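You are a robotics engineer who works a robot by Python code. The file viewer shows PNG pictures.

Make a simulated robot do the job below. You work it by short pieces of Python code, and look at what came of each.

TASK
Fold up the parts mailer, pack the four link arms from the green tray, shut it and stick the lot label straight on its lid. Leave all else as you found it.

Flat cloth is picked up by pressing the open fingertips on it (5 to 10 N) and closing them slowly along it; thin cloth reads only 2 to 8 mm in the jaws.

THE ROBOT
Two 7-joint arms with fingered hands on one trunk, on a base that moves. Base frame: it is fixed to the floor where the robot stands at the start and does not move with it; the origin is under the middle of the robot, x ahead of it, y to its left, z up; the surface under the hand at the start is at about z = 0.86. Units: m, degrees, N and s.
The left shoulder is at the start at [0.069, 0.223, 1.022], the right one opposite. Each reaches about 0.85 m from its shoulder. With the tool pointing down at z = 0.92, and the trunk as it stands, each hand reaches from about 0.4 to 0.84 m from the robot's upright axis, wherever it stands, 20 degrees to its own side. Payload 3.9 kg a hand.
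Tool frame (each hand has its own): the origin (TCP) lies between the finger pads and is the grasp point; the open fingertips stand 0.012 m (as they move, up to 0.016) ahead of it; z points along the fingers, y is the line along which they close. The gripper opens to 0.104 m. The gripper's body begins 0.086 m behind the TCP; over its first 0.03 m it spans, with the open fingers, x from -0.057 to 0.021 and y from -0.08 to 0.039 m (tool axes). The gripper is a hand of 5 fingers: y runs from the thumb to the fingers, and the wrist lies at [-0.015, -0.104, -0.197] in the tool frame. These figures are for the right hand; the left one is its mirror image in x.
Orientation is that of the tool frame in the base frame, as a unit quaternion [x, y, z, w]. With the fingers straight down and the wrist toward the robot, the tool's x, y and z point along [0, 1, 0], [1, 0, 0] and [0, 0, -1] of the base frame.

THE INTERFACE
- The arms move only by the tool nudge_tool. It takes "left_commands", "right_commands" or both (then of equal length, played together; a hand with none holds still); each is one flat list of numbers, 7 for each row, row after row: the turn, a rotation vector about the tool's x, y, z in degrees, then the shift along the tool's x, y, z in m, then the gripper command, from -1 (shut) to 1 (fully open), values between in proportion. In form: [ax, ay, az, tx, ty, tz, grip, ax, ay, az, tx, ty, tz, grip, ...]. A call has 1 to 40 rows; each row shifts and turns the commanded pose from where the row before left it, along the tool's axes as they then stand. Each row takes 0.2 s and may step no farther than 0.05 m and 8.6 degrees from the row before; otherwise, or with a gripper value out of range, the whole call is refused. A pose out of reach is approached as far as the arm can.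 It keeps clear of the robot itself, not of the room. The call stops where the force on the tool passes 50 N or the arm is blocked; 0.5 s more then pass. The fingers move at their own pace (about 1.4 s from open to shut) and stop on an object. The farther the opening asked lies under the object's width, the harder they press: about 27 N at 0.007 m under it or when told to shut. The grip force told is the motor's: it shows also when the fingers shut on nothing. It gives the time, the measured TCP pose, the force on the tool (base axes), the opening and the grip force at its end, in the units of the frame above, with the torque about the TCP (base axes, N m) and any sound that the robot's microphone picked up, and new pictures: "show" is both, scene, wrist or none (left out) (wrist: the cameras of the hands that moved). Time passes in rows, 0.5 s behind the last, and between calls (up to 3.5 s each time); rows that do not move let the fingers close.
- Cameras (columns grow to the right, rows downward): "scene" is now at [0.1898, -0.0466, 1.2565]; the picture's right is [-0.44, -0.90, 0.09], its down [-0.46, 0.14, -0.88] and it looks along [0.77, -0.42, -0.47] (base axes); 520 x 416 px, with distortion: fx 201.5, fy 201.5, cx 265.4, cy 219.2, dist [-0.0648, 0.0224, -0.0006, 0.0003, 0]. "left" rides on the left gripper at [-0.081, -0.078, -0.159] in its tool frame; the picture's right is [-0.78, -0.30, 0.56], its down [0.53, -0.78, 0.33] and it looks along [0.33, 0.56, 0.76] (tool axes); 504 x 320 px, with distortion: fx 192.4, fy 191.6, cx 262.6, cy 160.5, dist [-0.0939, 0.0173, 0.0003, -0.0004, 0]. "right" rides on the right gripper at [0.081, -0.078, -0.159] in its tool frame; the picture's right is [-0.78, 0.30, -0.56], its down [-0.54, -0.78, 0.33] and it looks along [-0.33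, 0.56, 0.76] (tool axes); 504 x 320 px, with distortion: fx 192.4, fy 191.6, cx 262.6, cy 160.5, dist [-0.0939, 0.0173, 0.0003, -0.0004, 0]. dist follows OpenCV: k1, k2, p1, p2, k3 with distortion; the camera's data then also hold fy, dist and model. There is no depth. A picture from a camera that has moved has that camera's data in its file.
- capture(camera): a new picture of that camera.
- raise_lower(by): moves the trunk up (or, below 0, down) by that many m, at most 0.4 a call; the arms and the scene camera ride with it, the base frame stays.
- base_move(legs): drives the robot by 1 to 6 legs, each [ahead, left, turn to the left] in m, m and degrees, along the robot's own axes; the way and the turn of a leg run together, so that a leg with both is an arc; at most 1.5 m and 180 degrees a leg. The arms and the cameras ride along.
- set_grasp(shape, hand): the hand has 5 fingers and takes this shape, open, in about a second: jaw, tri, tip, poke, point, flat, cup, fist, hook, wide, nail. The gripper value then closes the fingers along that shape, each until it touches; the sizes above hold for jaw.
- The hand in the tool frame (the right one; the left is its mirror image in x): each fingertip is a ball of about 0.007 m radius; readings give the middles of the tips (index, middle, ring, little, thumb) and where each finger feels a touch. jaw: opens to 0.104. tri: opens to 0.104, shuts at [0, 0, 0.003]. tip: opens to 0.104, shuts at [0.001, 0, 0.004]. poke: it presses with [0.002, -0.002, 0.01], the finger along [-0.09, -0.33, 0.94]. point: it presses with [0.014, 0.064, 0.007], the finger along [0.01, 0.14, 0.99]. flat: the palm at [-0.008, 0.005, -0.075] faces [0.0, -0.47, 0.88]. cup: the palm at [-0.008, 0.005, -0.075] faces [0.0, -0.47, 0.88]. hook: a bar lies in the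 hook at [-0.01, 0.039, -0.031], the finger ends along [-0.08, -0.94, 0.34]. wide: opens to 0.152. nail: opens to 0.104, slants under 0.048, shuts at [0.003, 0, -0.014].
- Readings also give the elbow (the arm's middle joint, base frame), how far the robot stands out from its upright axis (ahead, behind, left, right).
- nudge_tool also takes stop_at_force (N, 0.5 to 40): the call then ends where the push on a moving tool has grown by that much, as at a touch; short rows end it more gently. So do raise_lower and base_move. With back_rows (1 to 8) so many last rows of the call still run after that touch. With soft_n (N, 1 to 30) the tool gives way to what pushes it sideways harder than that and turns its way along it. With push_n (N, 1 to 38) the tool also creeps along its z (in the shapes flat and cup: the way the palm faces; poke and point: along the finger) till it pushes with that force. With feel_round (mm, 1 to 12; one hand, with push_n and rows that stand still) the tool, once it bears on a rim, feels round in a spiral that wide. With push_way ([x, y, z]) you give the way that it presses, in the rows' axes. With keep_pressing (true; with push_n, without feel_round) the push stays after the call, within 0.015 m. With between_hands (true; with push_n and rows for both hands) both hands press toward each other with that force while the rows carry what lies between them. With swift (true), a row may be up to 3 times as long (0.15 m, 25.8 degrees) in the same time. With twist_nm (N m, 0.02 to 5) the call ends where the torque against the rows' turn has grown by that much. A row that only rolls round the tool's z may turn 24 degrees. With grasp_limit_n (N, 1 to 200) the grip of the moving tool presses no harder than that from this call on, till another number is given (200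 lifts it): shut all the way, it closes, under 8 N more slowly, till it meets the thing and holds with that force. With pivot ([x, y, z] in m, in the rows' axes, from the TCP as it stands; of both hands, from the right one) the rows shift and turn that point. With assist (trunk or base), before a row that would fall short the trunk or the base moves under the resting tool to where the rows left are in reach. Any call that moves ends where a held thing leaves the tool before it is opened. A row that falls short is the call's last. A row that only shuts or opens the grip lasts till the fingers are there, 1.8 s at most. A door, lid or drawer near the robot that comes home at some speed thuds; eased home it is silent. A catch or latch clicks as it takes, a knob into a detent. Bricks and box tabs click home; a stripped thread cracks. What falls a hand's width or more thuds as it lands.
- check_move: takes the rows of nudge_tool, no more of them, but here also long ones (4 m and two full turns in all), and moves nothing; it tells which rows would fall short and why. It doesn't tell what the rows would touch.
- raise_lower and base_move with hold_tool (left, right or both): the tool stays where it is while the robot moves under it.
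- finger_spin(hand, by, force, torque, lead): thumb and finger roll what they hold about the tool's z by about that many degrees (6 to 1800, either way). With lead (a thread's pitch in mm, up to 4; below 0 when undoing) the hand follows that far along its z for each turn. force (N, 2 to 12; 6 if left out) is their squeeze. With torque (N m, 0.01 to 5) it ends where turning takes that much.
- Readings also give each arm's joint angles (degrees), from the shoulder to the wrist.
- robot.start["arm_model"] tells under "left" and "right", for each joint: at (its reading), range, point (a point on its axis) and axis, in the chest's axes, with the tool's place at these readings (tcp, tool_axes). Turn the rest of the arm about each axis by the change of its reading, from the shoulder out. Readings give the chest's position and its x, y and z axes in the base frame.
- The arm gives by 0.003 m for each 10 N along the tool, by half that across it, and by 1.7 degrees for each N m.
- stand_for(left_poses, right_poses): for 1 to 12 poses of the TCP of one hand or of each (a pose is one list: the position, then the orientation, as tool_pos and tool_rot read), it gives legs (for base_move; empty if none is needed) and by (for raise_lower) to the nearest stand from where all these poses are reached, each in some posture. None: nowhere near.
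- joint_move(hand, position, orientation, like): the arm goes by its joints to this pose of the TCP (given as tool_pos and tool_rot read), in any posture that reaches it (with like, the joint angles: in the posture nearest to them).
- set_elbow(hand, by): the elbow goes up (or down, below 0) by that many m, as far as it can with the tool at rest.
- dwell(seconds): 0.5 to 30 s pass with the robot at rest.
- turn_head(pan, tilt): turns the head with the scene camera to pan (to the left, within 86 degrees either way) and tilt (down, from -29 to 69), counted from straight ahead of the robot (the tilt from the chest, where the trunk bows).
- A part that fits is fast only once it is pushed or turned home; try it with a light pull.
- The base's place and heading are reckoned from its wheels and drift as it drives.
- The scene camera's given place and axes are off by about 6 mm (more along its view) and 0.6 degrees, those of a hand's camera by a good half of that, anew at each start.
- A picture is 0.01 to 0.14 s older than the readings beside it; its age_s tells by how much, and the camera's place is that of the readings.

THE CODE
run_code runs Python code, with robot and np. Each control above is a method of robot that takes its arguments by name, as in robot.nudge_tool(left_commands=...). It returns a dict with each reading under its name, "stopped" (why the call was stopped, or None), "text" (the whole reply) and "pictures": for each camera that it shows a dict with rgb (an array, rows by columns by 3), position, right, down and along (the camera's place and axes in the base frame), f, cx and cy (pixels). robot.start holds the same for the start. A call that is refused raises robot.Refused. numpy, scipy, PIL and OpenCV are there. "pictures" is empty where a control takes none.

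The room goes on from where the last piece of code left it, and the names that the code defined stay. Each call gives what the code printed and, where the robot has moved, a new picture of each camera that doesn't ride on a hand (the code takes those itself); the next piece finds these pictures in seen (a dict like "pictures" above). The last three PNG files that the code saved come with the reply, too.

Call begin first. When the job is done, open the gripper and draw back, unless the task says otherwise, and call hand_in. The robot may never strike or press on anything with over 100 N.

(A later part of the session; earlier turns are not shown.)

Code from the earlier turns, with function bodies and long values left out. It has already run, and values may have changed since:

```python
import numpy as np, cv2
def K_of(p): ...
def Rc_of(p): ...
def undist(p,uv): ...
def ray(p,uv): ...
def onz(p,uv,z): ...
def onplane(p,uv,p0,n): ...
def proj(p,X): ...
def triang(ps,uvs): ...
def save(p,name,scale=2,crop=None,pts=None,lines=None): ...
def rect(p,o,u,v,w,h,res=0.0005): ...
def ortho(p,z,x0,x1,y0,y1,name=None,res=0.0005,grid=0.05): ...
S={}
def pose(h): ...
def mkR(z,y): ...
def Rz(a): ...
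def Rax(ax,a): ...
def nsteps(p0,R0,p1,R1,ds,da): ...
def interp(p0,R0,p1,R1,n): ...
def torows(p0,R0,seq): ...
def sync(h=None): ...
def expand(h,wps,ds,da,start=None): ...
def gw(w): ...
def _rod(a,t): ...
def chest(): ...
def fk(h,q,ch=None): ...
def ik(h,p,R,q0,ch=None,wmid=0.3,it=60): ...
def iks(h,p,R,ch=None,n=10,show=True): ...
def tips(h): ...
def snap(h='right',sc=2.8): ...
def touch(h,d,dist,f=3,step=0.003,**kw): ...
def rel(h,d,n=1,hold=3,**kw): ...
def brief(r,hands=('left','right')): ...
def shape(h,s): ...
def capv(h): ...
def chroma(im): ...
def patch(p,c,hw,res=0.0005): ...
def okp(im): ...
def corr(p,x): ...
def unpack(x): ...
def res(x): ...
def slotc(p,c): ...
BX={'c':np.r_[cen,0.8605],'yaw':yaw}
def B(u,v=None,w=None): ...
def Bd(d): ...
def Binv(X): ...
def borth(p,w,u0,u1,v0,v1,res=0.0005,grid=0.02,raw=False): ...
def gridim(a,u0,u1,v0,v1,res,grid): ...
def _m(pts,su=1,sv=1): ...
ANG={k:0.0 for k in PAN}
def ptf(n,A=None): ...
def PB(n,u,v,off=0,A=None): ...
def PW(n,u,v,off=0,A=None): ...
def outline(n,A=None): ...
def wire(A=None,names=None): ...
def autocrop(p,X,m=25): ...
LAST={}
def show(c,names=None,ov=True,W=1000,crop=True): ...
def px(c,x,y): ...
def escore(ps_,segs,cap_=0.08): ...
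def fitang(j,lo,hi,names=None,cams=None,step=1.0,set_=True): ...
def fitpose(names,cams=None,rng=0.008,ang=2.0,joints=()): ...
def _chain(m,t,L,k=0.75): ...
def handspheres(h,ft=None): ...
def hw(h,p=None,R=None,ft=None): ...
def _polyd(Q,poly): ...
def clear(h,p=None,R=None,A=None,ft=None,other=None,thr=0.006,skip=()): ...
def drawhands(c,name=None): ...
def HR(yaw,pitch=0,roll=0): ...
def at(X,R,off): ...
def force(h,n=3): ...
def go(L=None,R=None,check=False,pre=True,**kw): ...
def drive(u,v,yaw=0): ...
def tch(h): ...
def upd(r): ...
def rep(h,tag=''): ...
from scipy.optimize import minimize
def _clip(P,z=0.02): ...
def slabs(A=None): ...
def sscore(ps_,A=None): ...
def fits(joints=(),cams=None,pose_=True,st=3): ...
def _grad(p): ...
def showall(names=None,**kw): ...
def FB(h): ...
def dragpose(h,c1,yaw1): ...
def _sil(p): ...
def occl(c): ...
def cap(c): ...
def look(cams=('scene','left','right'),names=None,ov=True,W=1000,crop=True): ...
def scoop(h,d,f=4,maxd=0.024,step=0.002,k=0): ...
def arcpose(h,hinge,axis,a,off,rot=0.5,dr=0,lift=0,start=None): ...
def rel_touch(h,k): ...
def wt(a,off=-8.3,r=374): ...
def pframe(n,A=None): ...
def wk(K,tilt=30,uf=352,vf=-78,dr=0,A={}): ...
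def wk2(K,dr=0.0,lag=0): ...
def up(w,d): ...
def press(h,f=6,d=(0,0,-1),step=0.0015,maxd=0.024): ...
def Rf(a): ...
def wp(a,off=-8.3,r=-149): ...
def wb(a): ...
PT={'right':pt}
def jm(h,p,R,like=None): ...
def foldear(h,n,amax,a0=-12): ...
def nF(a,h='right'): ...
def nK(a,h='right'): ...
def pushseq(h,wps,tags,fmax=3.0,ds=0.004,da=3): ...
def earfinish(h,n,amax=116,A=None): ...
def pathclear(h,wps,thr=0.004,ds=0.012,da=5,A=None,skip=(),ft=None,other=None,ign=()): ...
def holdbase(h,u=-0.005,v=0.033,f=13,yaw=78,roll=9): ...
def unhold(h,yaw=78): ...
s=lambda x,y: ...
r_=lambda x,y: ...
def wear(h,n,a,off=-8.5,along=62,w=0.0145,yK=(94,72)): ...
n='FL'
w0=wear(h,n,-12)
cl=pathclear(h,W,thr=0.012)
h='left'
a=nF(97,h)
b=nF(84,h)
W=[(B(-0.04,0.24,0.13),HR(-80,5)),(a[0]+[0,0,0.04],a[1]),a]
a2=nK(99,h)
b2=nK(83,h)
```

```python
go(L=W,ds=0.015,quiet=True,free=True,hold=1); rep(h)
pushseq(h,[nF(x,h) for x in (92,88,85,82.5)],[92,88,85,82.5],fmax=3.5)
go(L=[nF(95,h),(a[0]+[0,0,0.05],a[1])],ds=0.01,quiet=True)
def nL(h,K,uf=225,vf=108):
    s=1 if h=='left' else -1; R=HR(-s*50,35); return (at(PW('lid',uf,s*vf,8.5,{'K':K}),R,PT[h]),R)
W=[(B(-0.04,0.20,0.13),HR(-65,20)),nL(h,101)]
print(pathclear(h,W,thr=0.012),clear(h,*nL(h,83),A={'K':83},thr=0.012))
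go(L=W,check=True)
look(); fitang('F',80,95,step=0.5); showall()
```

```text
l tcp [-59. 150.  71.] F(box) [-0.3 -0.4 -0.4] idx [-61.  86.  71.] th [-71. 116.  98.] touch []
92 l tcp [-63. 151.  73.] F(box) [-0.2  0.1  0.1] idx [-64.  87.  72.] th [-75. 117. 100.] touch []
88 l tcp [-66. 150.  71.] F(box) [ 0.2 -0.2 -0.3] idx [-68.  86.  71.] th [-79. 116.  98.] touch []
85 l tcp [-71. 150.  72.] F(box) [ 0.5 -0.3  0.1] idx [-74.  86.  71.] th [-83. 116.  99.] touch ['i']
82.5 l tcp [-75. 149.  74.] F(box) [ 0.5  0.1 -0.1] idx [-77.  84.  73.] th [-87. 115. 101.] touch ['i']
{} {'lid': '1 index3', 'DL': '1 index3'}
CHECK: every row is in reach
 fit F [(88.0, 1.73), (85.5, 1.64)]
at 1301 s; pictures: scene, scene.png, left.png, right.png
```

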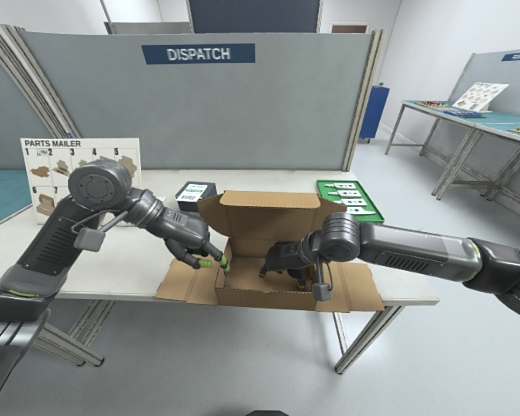

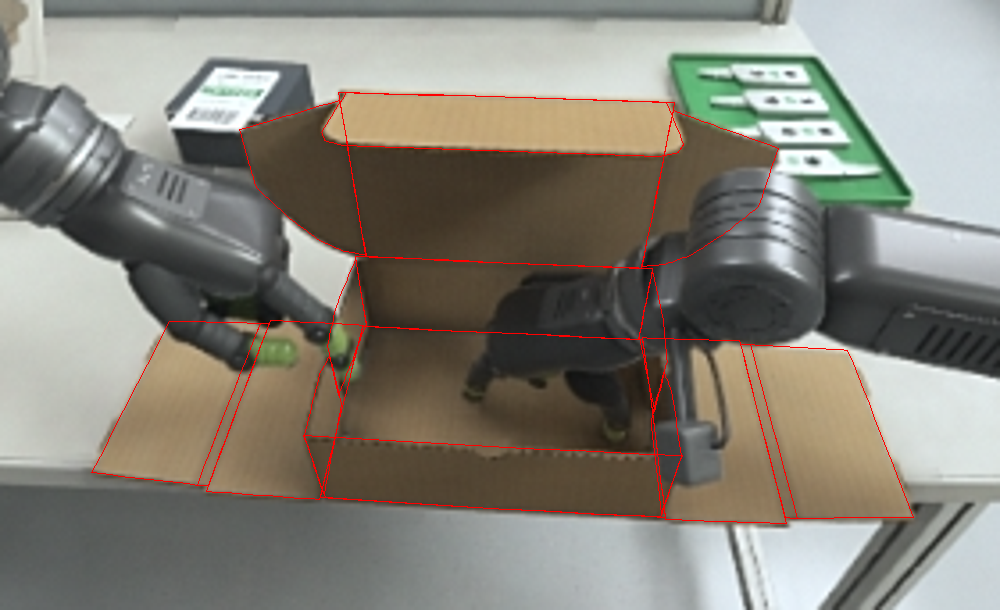

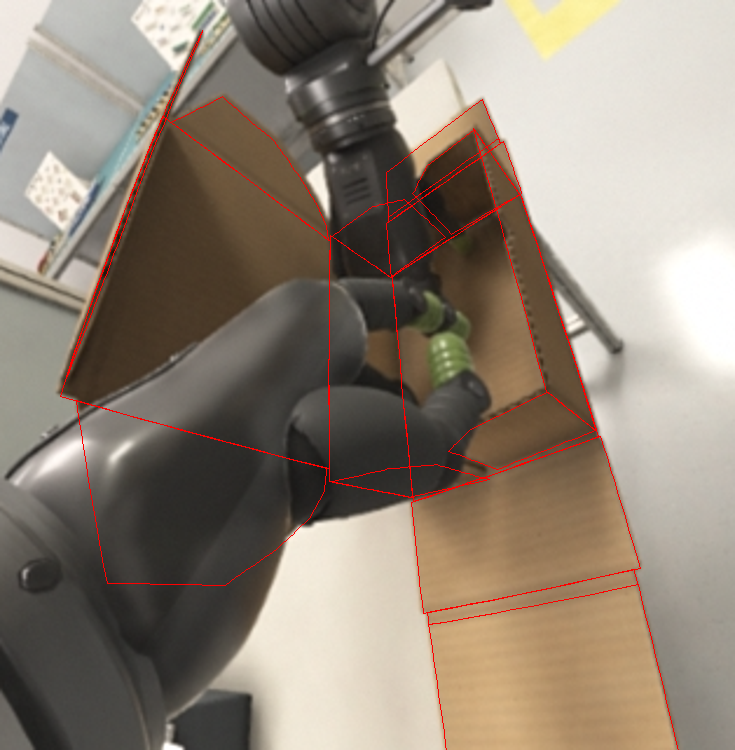

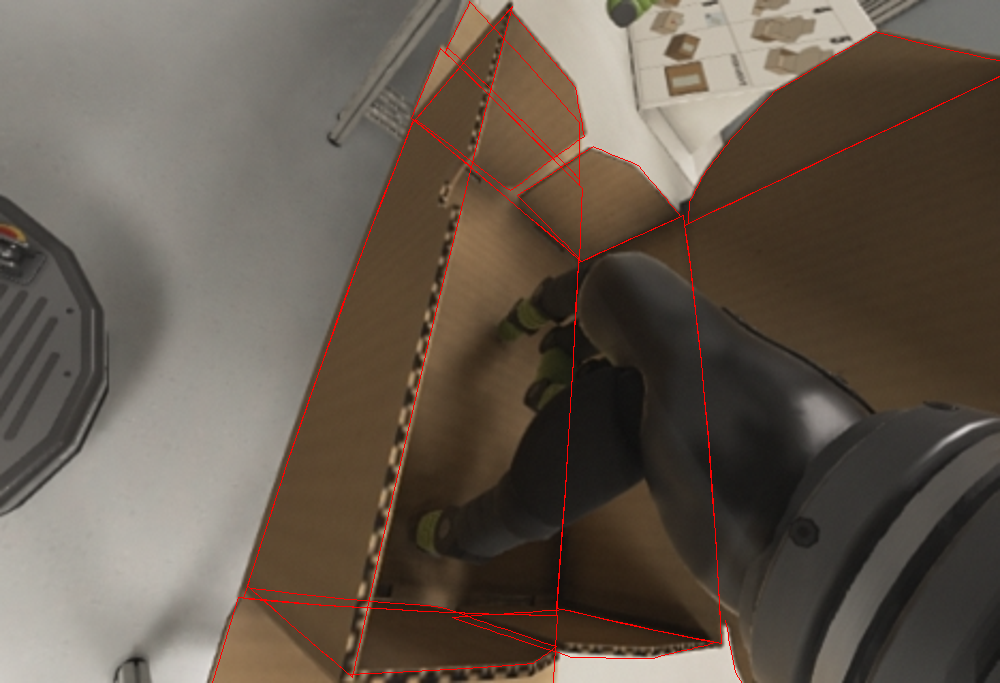

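```python
ANG['F']=86.8
go(L=W,ds=0.02,quiet=True,free=True,hold=1); rep(h)
A=[93,89,86,83,80]
pushseq(h,[nL(h,x) for x in A],A,fmax=2.5,ds=0.005)
look(); fits(('K','lid'),pose_=False)
go(L=[nL(h,90),nL(h,101),(B(-0.04,0.22,0.14),HR(-70,15))],ds=0.012,quiet=True,free=True)
look(); fits(('K','lid'),pose_=True); showall(); rep('right')
```

```text
l tcp [ 15. 156. 107.] F(box) [ 0.2  0.7 -0.2] idx [ 37. 107. 143.] th [  7. 137. 147.] touch []
93 l tcp [ 35. 156. 110.] F(box) [ 0.2 -0.4  0.2] idx [ 58. 107. 146.] th [ 28. 136. 150.] touch []
89 l tcp [ 45. 156. 111.] F(box) [-0.3  0.1 -0.2] idx [ 67. 107. 147.] th [ 37. 137. 152.] touch []
86 l tcp [ 53. 157. 112.] F(box) [0.  0.  0.3] idx [ 76. 108. 148.] th [ 46. 138. 152.] touch []
83 l tcp [ 60. 155. 111.] F(box) [ 0.2  0.  -0.4] idx [ 82. 106. 147.] th [ 52. 136. 152.] touch []
80 l tcp [ 68. 155. 111.] F(box) [-0.1 -0.1  0.2] idx [ 90. 106. 147.] th [ 60. 136. 151.] touch []
 sfit [ 0.4214 -0.4255  0.8605] -4.63 moved  {'K': 77.5, 'lid': 4.8}
 sfit [ 0.4219 -0.4238  0.8605] -4.56 moved (array([0.4, 1.8]), np.float64(0.07)) {'K': 82.1, 'lid': 6.1}
 r tcp [ -3. -31.  12.] F(box) [ 0.9  0.3 14.9] idx [ 7. 18.  8.] th [-17. -87.  10.] touch ['i', 't']
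at 1324 s; pictures: scene, scene.png, left.png, right.png
```

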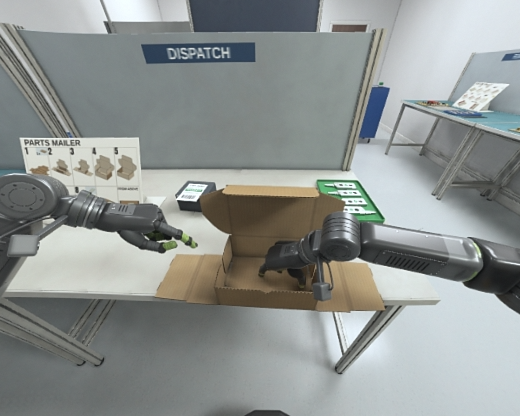

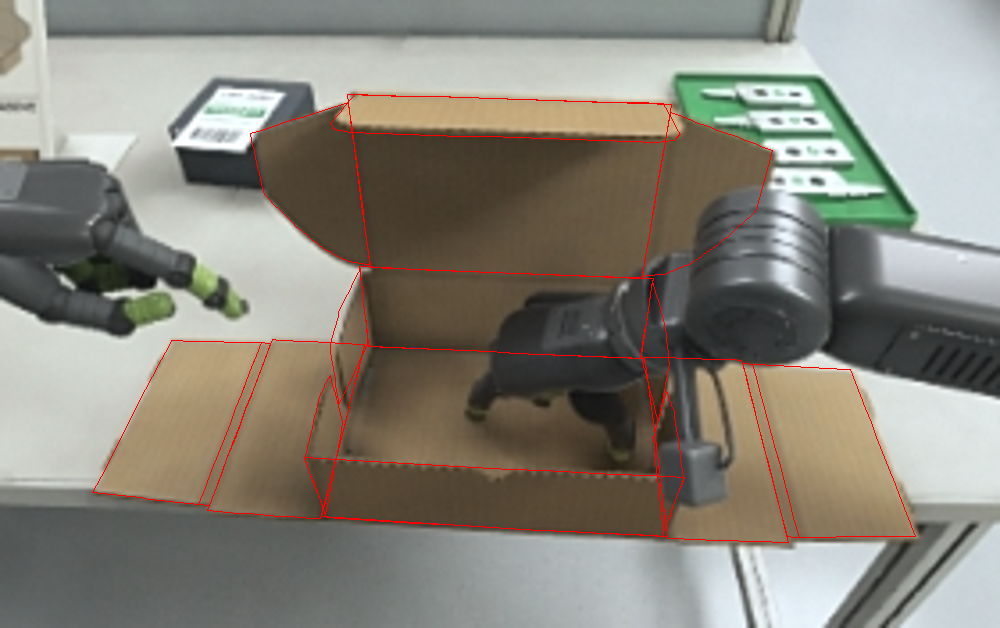

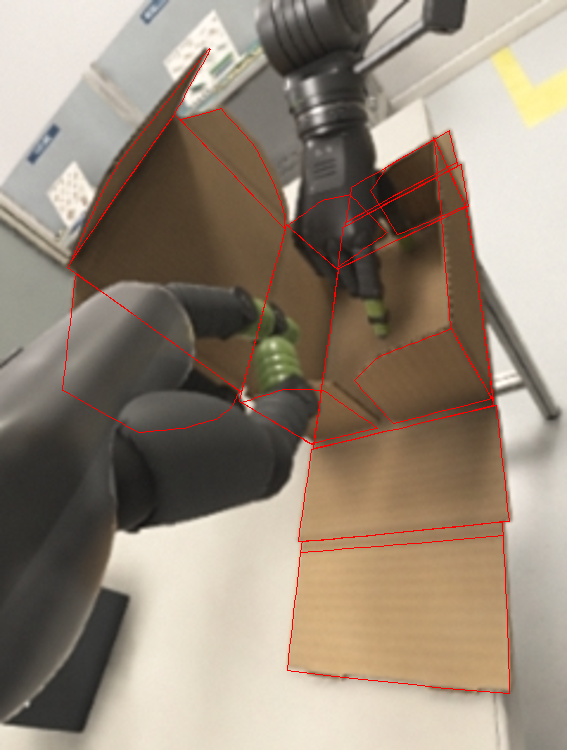

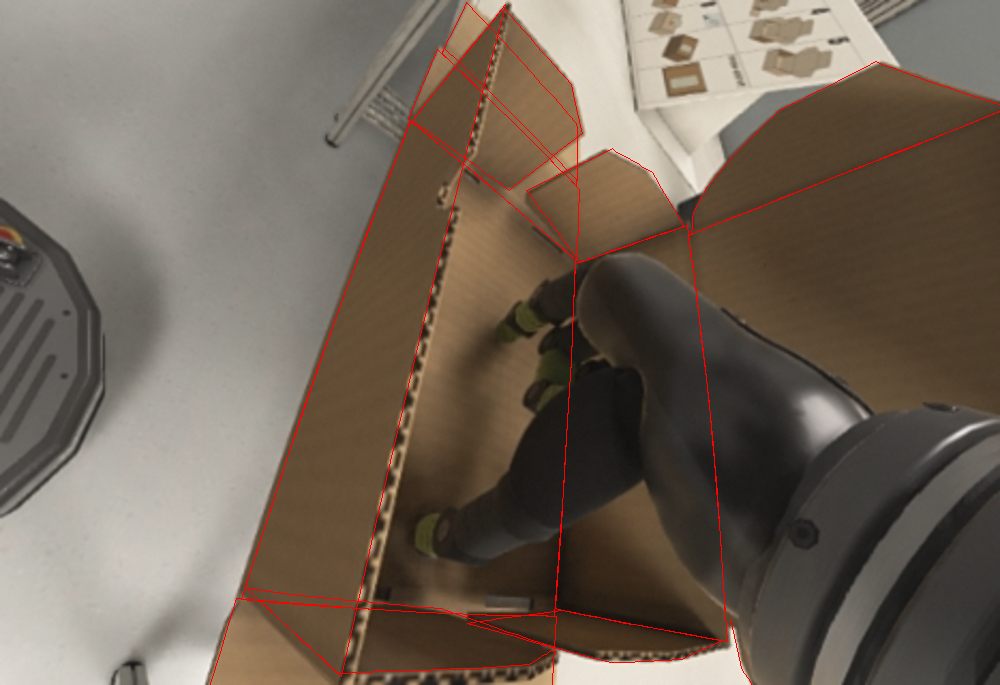

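```python
BX['c']=np.array([0.4216,-0.4248,0.8605]); ANG['K']=83; ANG['lid']=5
go(L=(B(-0.04,0.24,0.13),HR(-72,5)),quiet=True,free=True)
shape('left','tip')
go(L=(None,None,gw(0.07)),quiet=True,hold=2)
unhold('right')
print(np.array(S['left_fingertips']))
for v in (0.045,0.052):
    p=B(-0.005,v,0.012); R=HR(-78,0,9)
    print(v,clear('left',p,R,thr=0.02),[clear('left',p,R,thr=0.05,A={'SR':90,'BR':t/2,'IR':t/2}).get('IR') for t in (60,80,100,120)])
look(); fits((),pose_=True); showall()
```

```text
{}
[[-0.0003  0.0417  0.0043]
 [ 0.0089 -0.0035 -0.0469]
 [ 0.0249 -0.0066 -0.0554]
 [ 0.0372 -0.0081 -0.0613]
 [ 0.0001 -0.0431  0.0033]]
0.045 {'base': '-2 index3', 'FL': '12 thumb2', 'table': '1 index3'} [None, '36 index1', '26 index1', '31 index2']
0.052 {'base': '-2 index3', 'FL': '5 thumb2', 'SL': '16 thumb3', 'table': '1 index3'} [None, '43 index1', '33 index1', '38 index2']
 sfit [ 0.4216 -0.4251  0.8605] -4.57 moved (array([ 0.1, -0.3]), np.float64(-0.01)) {}
at 1340 s; pictures: scene, scene.png, left.png, right.png
```

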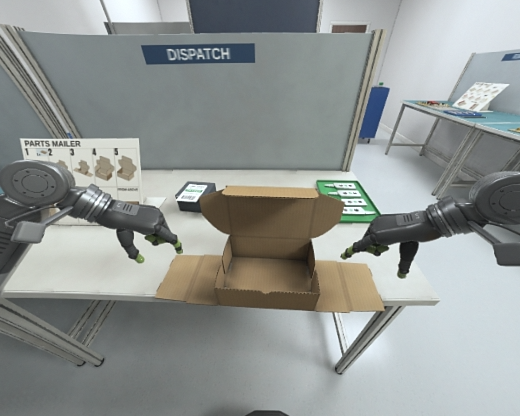

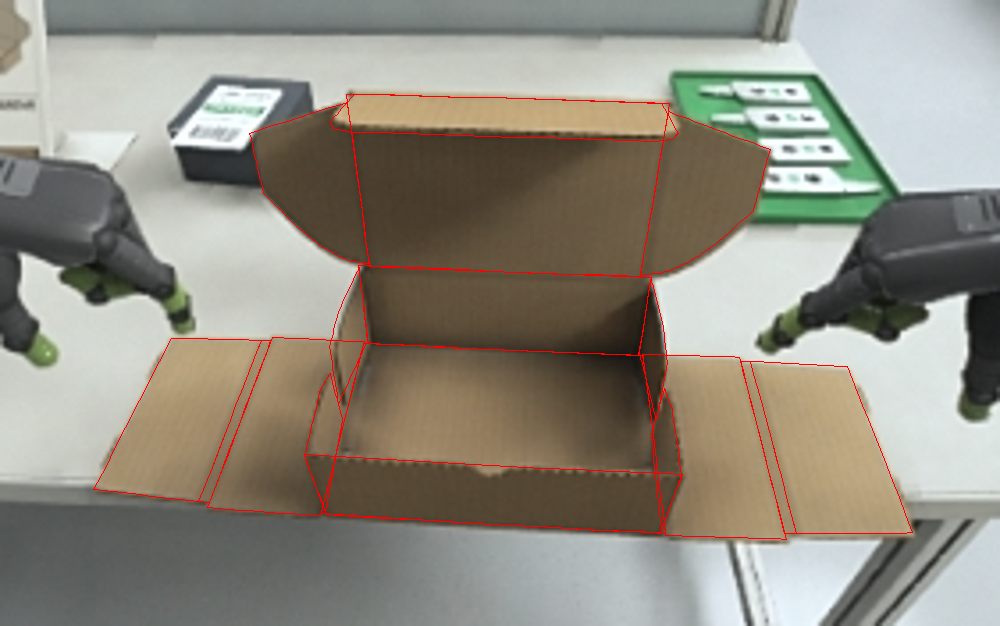

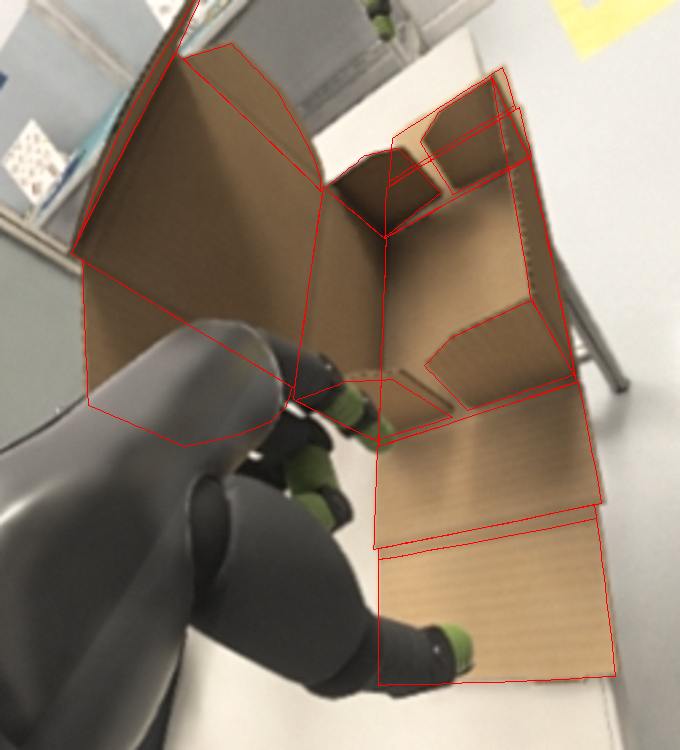

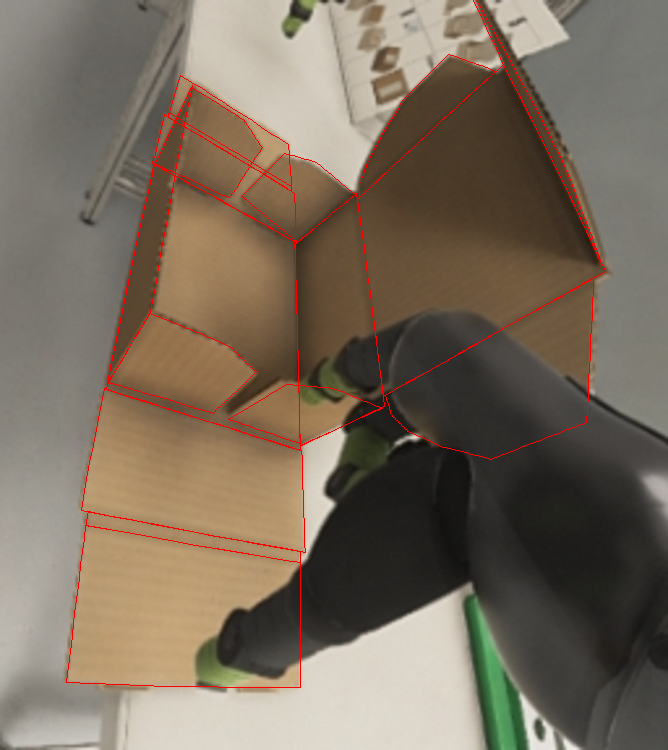

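```python
for n in ('KL','KR','FL','FR'): fitang(n,78,100,step=0.5)
holdbase('left',v=0.045)
go(R=(None,None,gw(0.08)),quiet=True,hold=2)
TB={'right':np.array(S['right_fingertips'][4])}; print(TB)
def wS(h,Sa,pitch,yaw,uf=-55,vf=266,off=-8.3,BI=0):
    s=1 if h=='left' else -1; n='L' if s>0 else 'R'; R=HR(-s*yaw,pitch)
    return (at(PW('I'+n,uf,s*vf,off,{'S'+n:Sa,'B'+n:BI/2,'I'+n:BI/2}),R,TB[h]),R)
for pitch,yaw in ((55,60),(65,60),(72,55),(65,45)):
    w=wS('right',0,pitch,yaw,off=-14); q,e,mg,pts=ik('right',*w,S['right_joint angles'])
    print(pitch,yaw,clear('right',*w,thr=0.02),np.round(q),round(mg),round(e,4))
```

```text
fit KL [(89.0, 1.49), (85.5, 1.48)]
 fit KR [(88.0, 2.01)]
 fit FL [(88.5, 1.37), (100.0, 0.58)]
 fit FR [(89.0, 1.98)]
{}
 l err [-0.0002 -0.0022  0.0036] 0.3deg
 press left went 0.0045 F [ 0.49  1.46 16.02] p(box) [-0.0052  0.0429  0.0133] [[-0.0027, 0.0464, 0.0104], None, None, None, [-0.0029, -0.048, 0.0106]]
 l tcp [-5. 43. 13.] F(box) [ 0.4  1.5 16. ] idx [4. 2. 9.] th [-12.  86.  10.] touch ['i', 't']
{'right': array([ 0.0008, -0.0485,  0.0024])}
55 60 {'IR': '-6 thumb2'} [ -3.  26.  24. 112. 112. -69. -67.] 32 0.0
65 60 {'IR': '-1 thumb2'} [ -1.  18.  28. 108. 118. -75. -73.] 36 0.0
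72 55 {'IR': '1 thumb2'} [ 168.  147. -147.  110.  137.  -59.  -90.] 0 0.1084
65 45 {'IR': '-2 thumb2'} [ 162.  147. -147.  120.  129.  -43.  -85.] 0 0.1045
at 1356 s; pictures: scene
```

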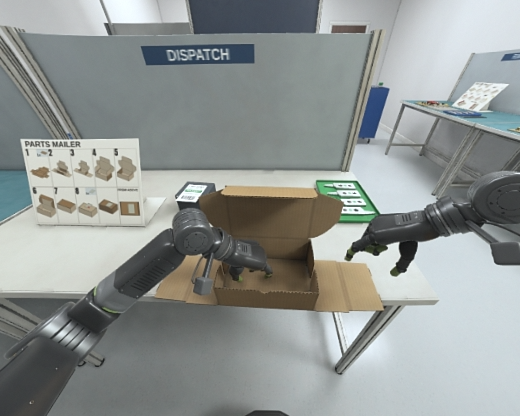

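```python
go(R=(None,None,gw(0.045)),quiet=True,hold=3)
TB={'right':np.array(S['right_fingertips'][4])}; print(TB)
def raiseplan(h):
    out=[]
    for Sa in (0,5,10,16,24,34,45,56,67,78,86,92):
        out.append((Sa,wS(h,Sa,65-0.6*Sa,np.interp(Sa,[0,16,60],[60,60,85]),uf=np.interp(Sa,[0,16,45],[-55,-55,-12]),vf=np.interp(Sa,[0,10,34],[265,265,256]))))
    return out
RP=raiseplan('right'); q=S['right_joint angles']
for Sa,w in RP:
    q,e,mg,pts=ik('right',*w,q); print(Sa,clear('right',*w,A={'SR':Sa},thr=0.012),np.round(q),round(mg),round(e,4))
w0=wS('right',0,65,60,vf=265,off=-16); back=Bd([-np.cos(np.radians(60)),-np.sin(np.radians(60)),0])
W=[(B(-0.09,-0.31,0.10),HR(65,40)),(w0[0]+0.045*back+[0,0,0.03],w0[1]),(w0[0]+0.045*back,w0[1]),w0]
print(pathclear('right',W,thr=0.015)); go(R=W+[w for a,w in RP],check=True)
```

```text
{'right': array([-0.0003, -0.0301,  0.0024])}
0 {'IR': '-2 thumb2'} [ -2.  17.  29. 106. 118. -76. -75.] 38 0.0
5 {'IR': '-1 thumb2'} [ -2.  18.  29. 109. 115. -76. -70.] 35 0.0
10 {'IR': '-1 thumb2'} [ -1.  21.  29. 113. 113. -74. -66.] 31 0.0
16 {'IR': '-1 thumb2'} [ -1.  24.  27. 116. 110. -71. -60.] 28 0.0
24 {'IR': '-1 thumb2'} [  5.  31.  22. 115. 109. -72. -55.] 29 0.0
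34 {'IR': '0 thumb3'} [ 15.  39.  13. 113. 109. -72. -49.] 31 0.0
45 {'IR': '0 thumb3'} [ 28.  44.  -0. 109. 110. -74. -46.] 35 0.0
56 {'IR': '0 thumb3'} [ 41.  48. -13. 107. 112. -76. -43.] 37 0.0
67 {'IR': '0 thumb3'} [ 53.  50. -26. 107. 111. -75. -38.] 37 0.0
78 {'IR': '0 thumb3'} [ 65.  49. -39. 108. 108. -73. -31.] 36 0.0
86 {'T': '1 ring1', 'IR': '0 thumb3'} [ 74.  48. -49. 108. 106. -73. -27.] 36 0.0
92 {'T': '-13 palm', 'IR': '0 thumb3'} [ 80.  46. -55. 107. 105. -72. -24.] 37 0.0
{'IR': (6, 'thumb2', '21/22')}
CHECK: every row is in reach
at 1357 s; pictures: scene
```

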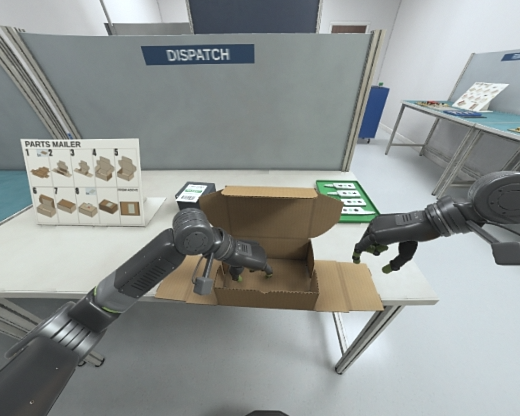

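```python
def raiseplan(h):
    out=[]
    for Sa in (0,5,10,16,24,34,45,56,67,78,86,92):
        out.append((Sa,wS(h,Sa,65-0.36*Sa,np.interp(Sa,[0,16,60],[60,60,78]),uf=np.interp(Sa,[0,16,45],[-55,-55,-32]),vf=np.interp(Sa,[0,10,34,70],[265,265,256,250]))))
    return out
RP=raiseplan('right'); q=S['right_joint angles']
for Sa,w in RP:
    q,e,mg,pts=ik('right',*w,q); print(Sa,clear('right',*w,A={'SR':Sa},thr=0.03),np.round(q),round(mg),round(e,4))
go(R=W[:3],ds=0.025,quiet=True,free=True,hold=1); rep('right')
look(); showall(['SR','BR','IR'])
```

```text
0 {'IR': '-2 thumb2'} [ -2.  17.  29. 106. 118. -76. -75.] 38 0.0
5 {'IR': '-1 thumb2'} [ -1.  18.  30. 109. 116. -76. -71.] 35 0.0
10 {'IR': '0 thumb3'} [ -1.  19.  30. 111. 115. -75. -67.] 33 0.0
16 {'IR': '0 thumb3'} [ -1.  21.  29. 115. 113. -73. -63.] 29 0.0
24 {'IR': '0 thumb3'} [  3.  26.  26. 115. 112. -73. -58.] 29 0.0
34 {'IR': '0 thumb3'} [  9.  31.  20. 115. 111. -72. -53.] 29 0.0
45 {'IR': '0 thumb3'} [ 16.  36.  13. 114. 110. -72. -48.] 30 0.0
56 {'IR': '0 thumb3'} [ 23.  39.   6. 114. 110. -73. -44.] 30 0.0
67 {'IR': '0 thumb3'} [ 30.  42.  -2. 116. 108. -71. -39.] 28 0.0
78 {'IR': '0 thumb3'} [ 37.  44. -11. 117. 105. -68. -32.] 27 0.0
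86 {'IR': '0 thumb3'} [ 43.  45. -18. 118. 102. -65. -28.] 26 0.0
92 {'T': '28 little1', 'IR': '0 thumb3'} [ 47.  46. -23. 119. 100. -64. -24.] 25 0.0
 r tcp [ -72. -295.   12.] F(box) [-0.1 -0.3  0. ] idx [ -65. -282.   37.] th [ -78. -305.  -17.] touch []
at 1361 s; pictures: scene, scene.png, left.png, right.png
```

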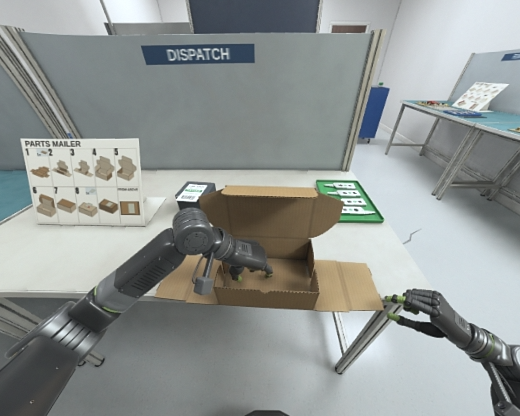

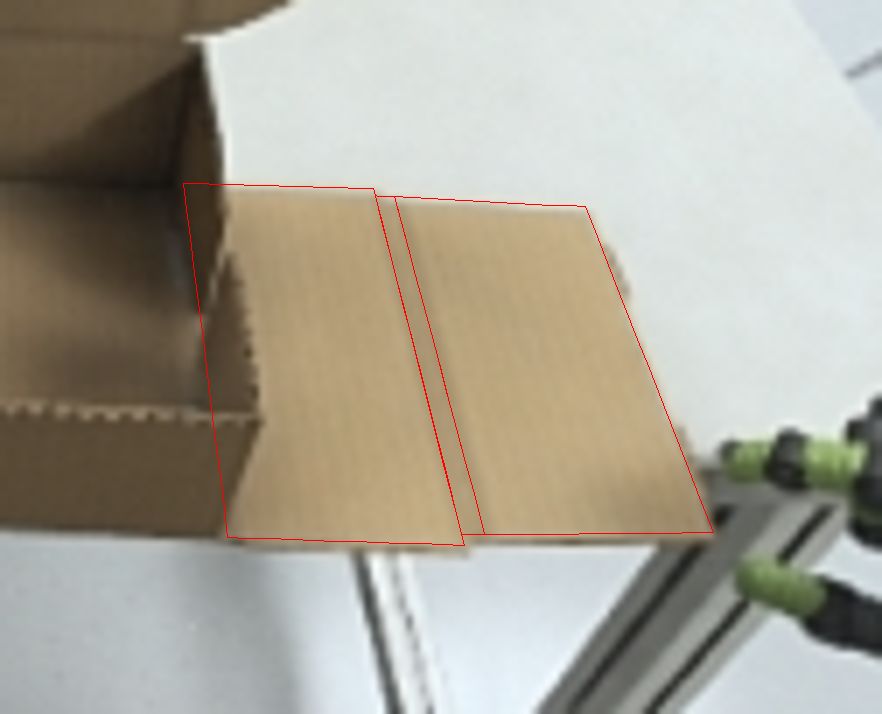

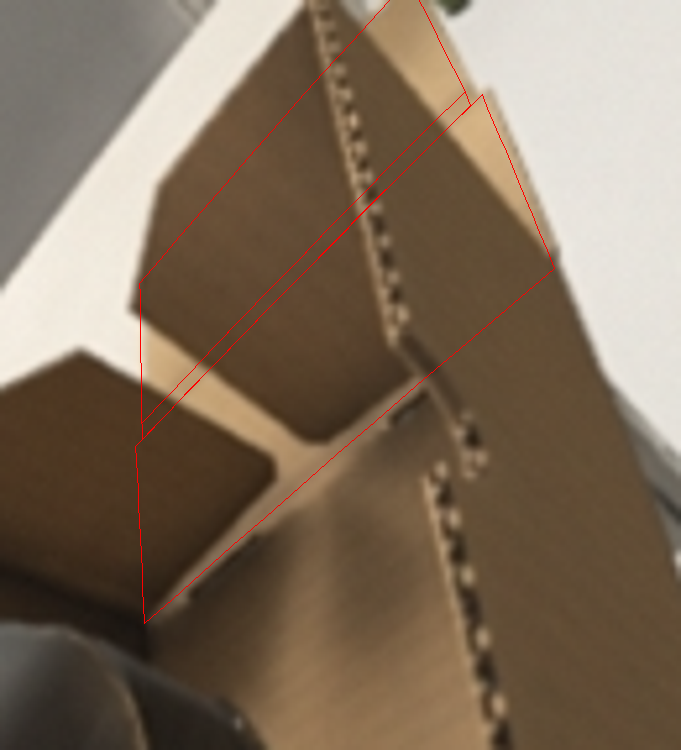

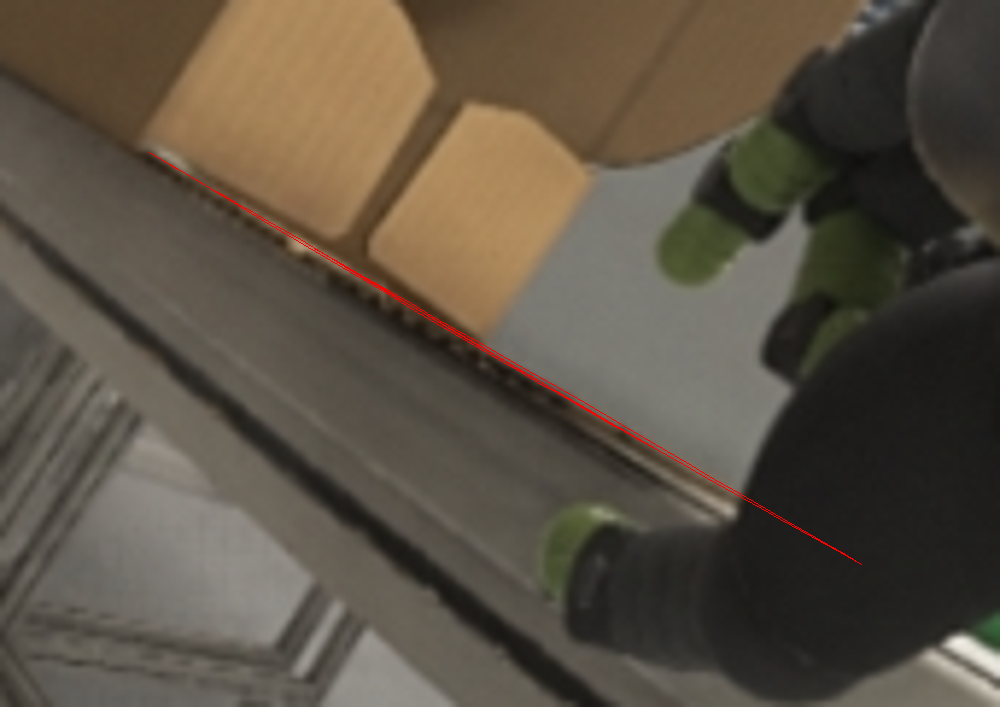

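```python
h='right'
r=go(R=w0,ds=0.005,quiet=True,stop_at_force=3); rep(h)
if not r['stopped']:
    sub=RP[:6]
    ok=pushseq(h,[w for a,w in sub],[a for a,w in sub],fmax=3.5,ds=0.005)
    rep('left')
    look(); ANG['SR']=30; fits(('SR','BR','IR'),pose_=False); showall(['SR','BR','IR','F','K'])
```

```text
r tcp [ -49. -255.   15.] F(box) [ 0.2  0.1 -0.4] idx [ -41. -241.   39.] th [ -54. -264.  -15.] touch []
0 r tcp [ -49. -254.   20.] F(box) [-0.2 -0.  -0.2] idx [ -42. -241.   44.] th [ -55. -264.   -9.] touch []
5 r tcp [ -48. -253.   33.] F(box) [-0.1 -0.1 -0.5] idx [ -41. -240.   57.] th [ -55. -264.    4.] touch ['t']
10 r tcp [ -47. -252.   46.] F(box) [-0.  -0.4 -0.4] idx [ -39. -238.   70.] th [ -53. -262.   18.] touch ['t']
16 r tcp [ -47. -246.   61.] F(box) [ 0.3 -0.6 -0.6] idx [ -38. -231.   84.] th [ -53. -257.   33.] touch ['t']
24 r tcp [ -41. -236.   78.] F(box) [-0.4 -0.  -0.8] idx [ -33. -219.  100.] th [ -48. -249.   51.] touch ['t']
34 r tcp [ -34. -220.   97.] F(box) [-0.2 -0.  -0.9] idx [ -26. -201.  117.] th [ -41. -234.   71.] touch ['t']
 l tcp [-6. 41. 15.] F(box) [ 0.2 -3.5 15.2] idx [ 4.  1. 10.] th [-12.  76.  12.] touch ['i', 't']
 sfit [ 0.4216 -0.4251  0.8605] -4.57 moved  {'SR': 19.4, 'BR': 24.9, 'IR': 6.5}
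at 1373 s; pictures: scene, scene.png, left.png, right.png
```

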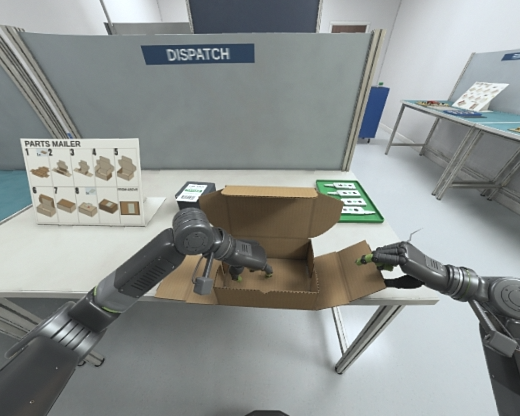

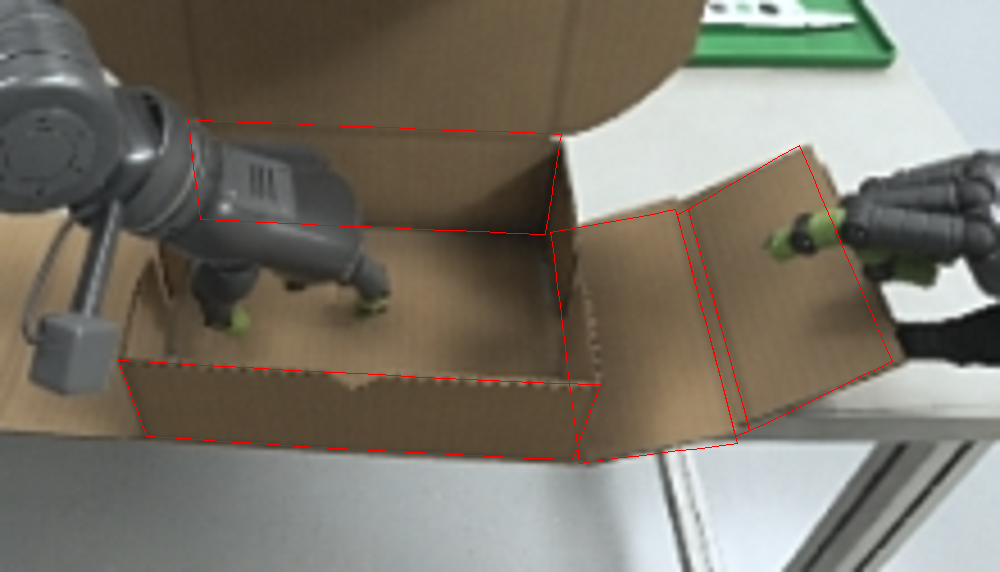

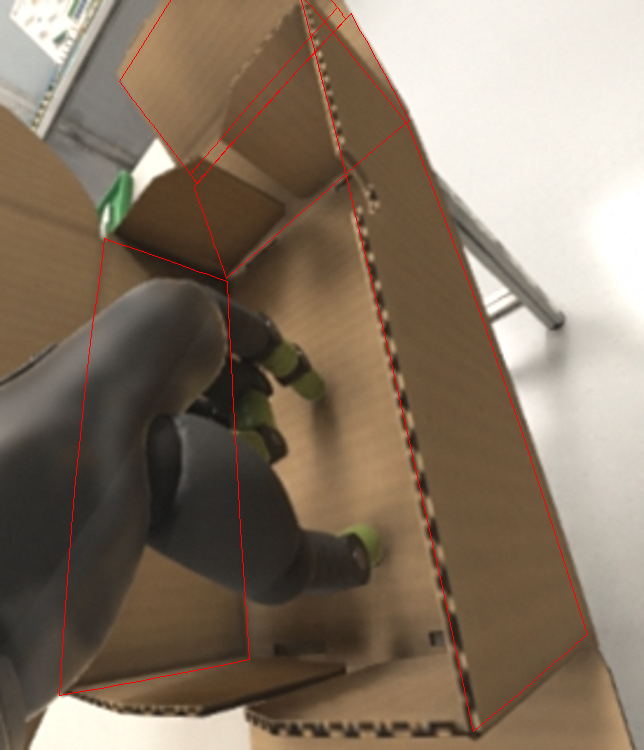

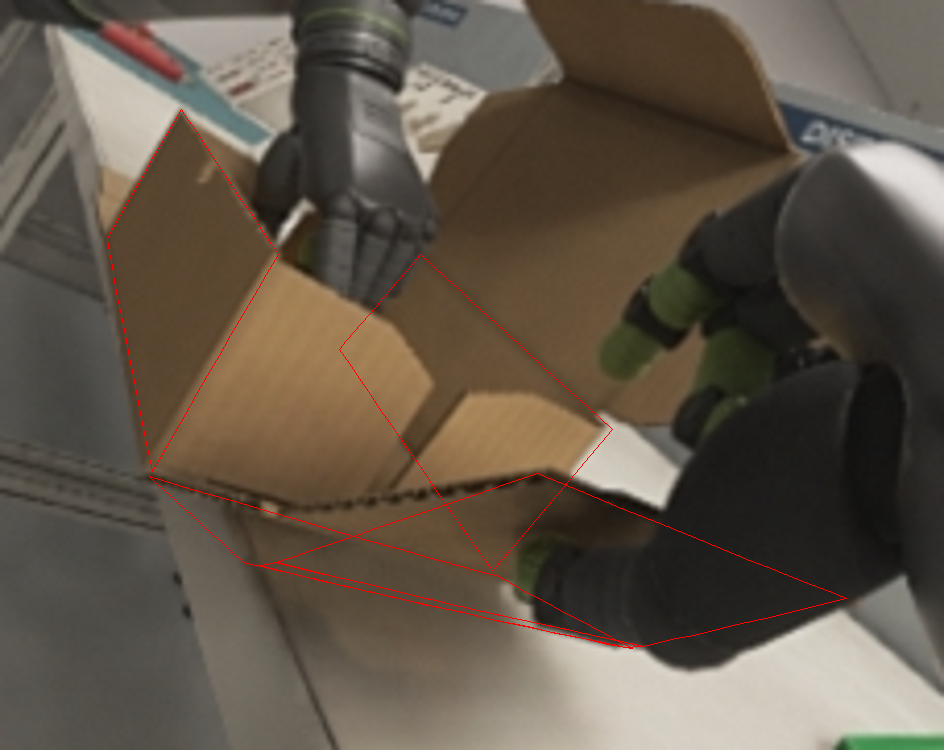

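```python
sub=RP[6:]
ok=pushseq(h,[w for a,w in sub],[a for a,w in sub],fmax=3.5,ds=0.005)
rep('left')
ANG.update(SR=84,BR=10,IR=8)
look(); 
def fitedge(joints,names,cams=None,st=4,lo=None):
    ps_=[LAST[c] for c in (cams or LAST)]; a0=np.array([ANG[j] for j in joints],float)
    f=lambda x:-escore(ps_,wire(dict(zip(joints,x)),names))
    import itertools
    g=[np.array(d)*st for d in itertools.product((-2,-1,0,1,2),repeat=len(joints))]
    s=sorted(g,key=lambda d:f(a0+d))[:3]
    best=min((minimize(f,a0+d,method='Nelder-Mead',options=dict(initial_simplex=a0+d+np.vstack([np.zeros(len(joints)),2*np.eye(len(joints))]),xatol=0.2,fatol=1e-3,maxfev=40*len(joints))) for d in s),key=lambda o:o.fun)
    for j,x in zip(joints,best.x): ANG[j]=float(x)
    print(' efit',{j:round(ANG[j],1) for j in joints},'score %.2f'%-best.fun)
fitedge(('SR','BR'),['SR','IR']); showall(['SR','BR','IR','F','K'])
```

```text
45 r tcp [ -26. -202.  115.] F(box) [-0.5 -1.1 -0.2] idx [ -19. -181.  134.] th [ -32. -219.   89.] touch ['t']
56 r tcp [ -27. -178.  132.] F(box) [ 0.4 -0.8 -0.6] idx [ -21. -156.  149.] th [ -32. -198.  108.] touch ['t']
67 r tcp [ -27. -154.  142.] F(box) [-0.1 -0.8 -0.7] idx [ -22. -131.  158.] th [ -31. -176.  119.] touch ['t']
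78 r tcp [ -26. -128.  149.] F(box) [ 0.3 -0.7  0.3] idx [ -20. -103.  163.] th [ -31. -151.  127.] touch ['t']
86 r tcp [ -25. -108.  151.] F(box) [-0.6 -0.8 -0.2] idx [-20. -83. 163.] th [ -31. -131.  131.] touch ['t']
92 r tcp [-25. -95. 151.] F(box) [-0.1 -0.3 -0. ] idx [-20. -69. 163.] th [ -30. -118.  132.] touch ['t']
 l tcp [-6. 41. 15.] F(box) [-0.6 -3.1 15.6] idx [ 4.  1. 10.] th [-12.  76.  12.] touch ['i', 't']
 efit {'SR': 89.8, 'BR': 1.8} score 1.30
at 1385 s; pictures: scene, scene.png, left.png, right.png
```

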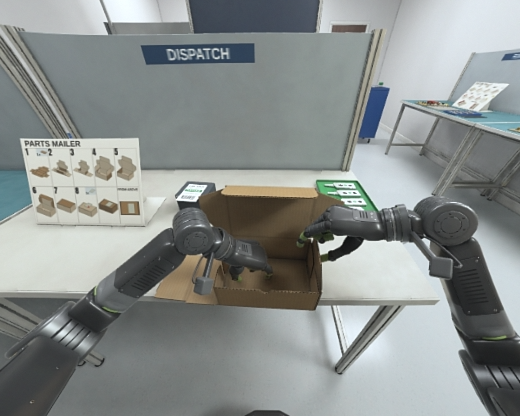

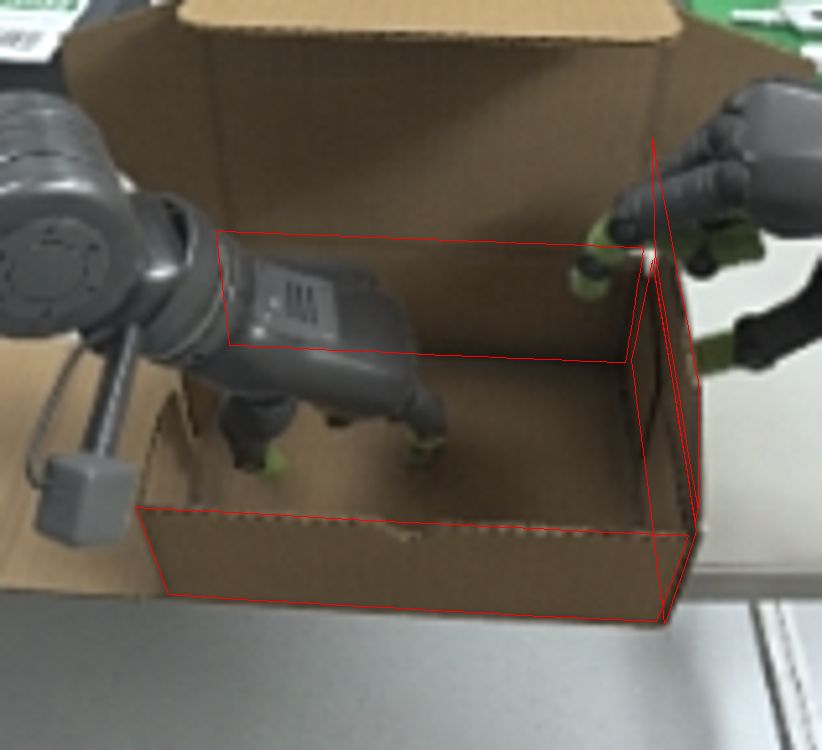

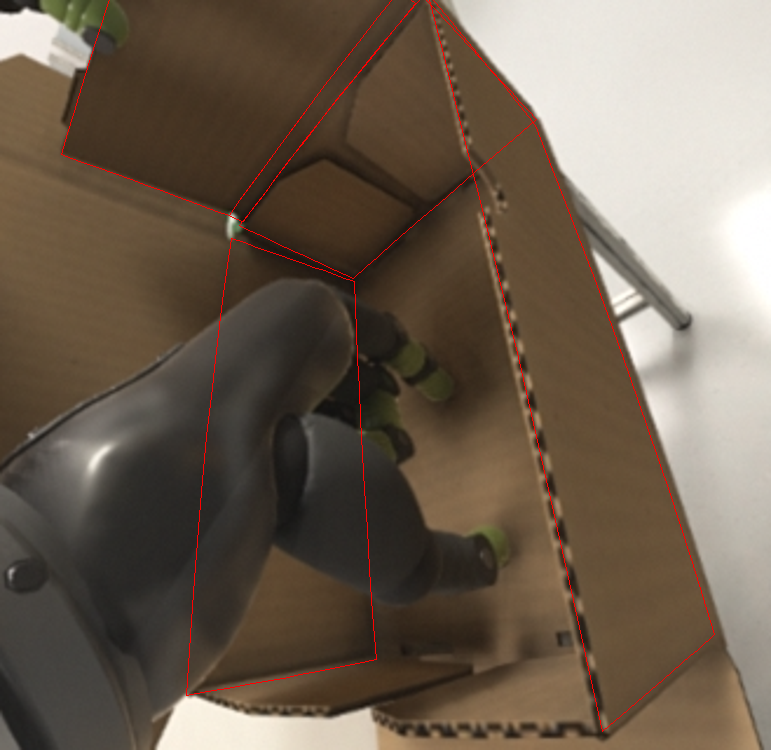

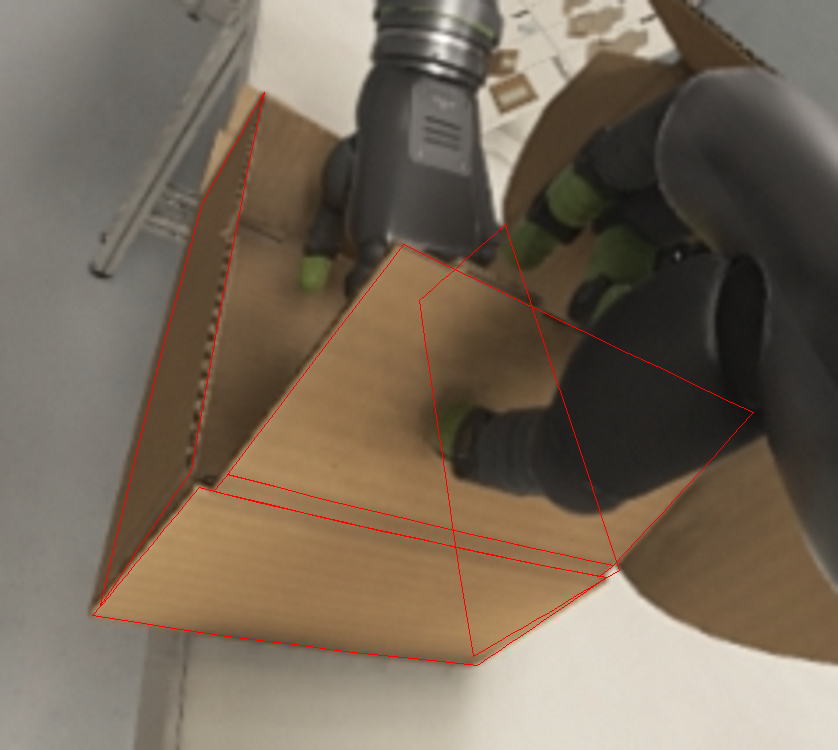

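```python
d=dict(RP)
go(R=[d[78],d[67],d[56]],ds=0.008,da=4,quiet=True,hold=2); rep(h)
look(); ANG.update(SR=64,BR=3,IR=3); fitedge(('SR','BR'),['SR','IR'],st=3)
W=[(d[56][0]+Bd([0,-0.035,0.04]),d[56][1]),(B(-0.02,-0.27,0.17),HR(85,50))]
print(pathclear(h,W,thr=0.012)); showall(['SR','BR','IR','F','K'])
```

```text
r tcp [ -26. -179.  129.] F(box) [ 0.3 -0.   0.4] idx [ -21. -157.  147.] th [ -31. -199.  106.] touch []
 efit {'SR': 56.0, 'BR': 2.5} score 0.93
{'IR': (8, 'thumb3', '0/10')}
at 1388 s; pictures: scene, scene.png, left.png, right.png
```

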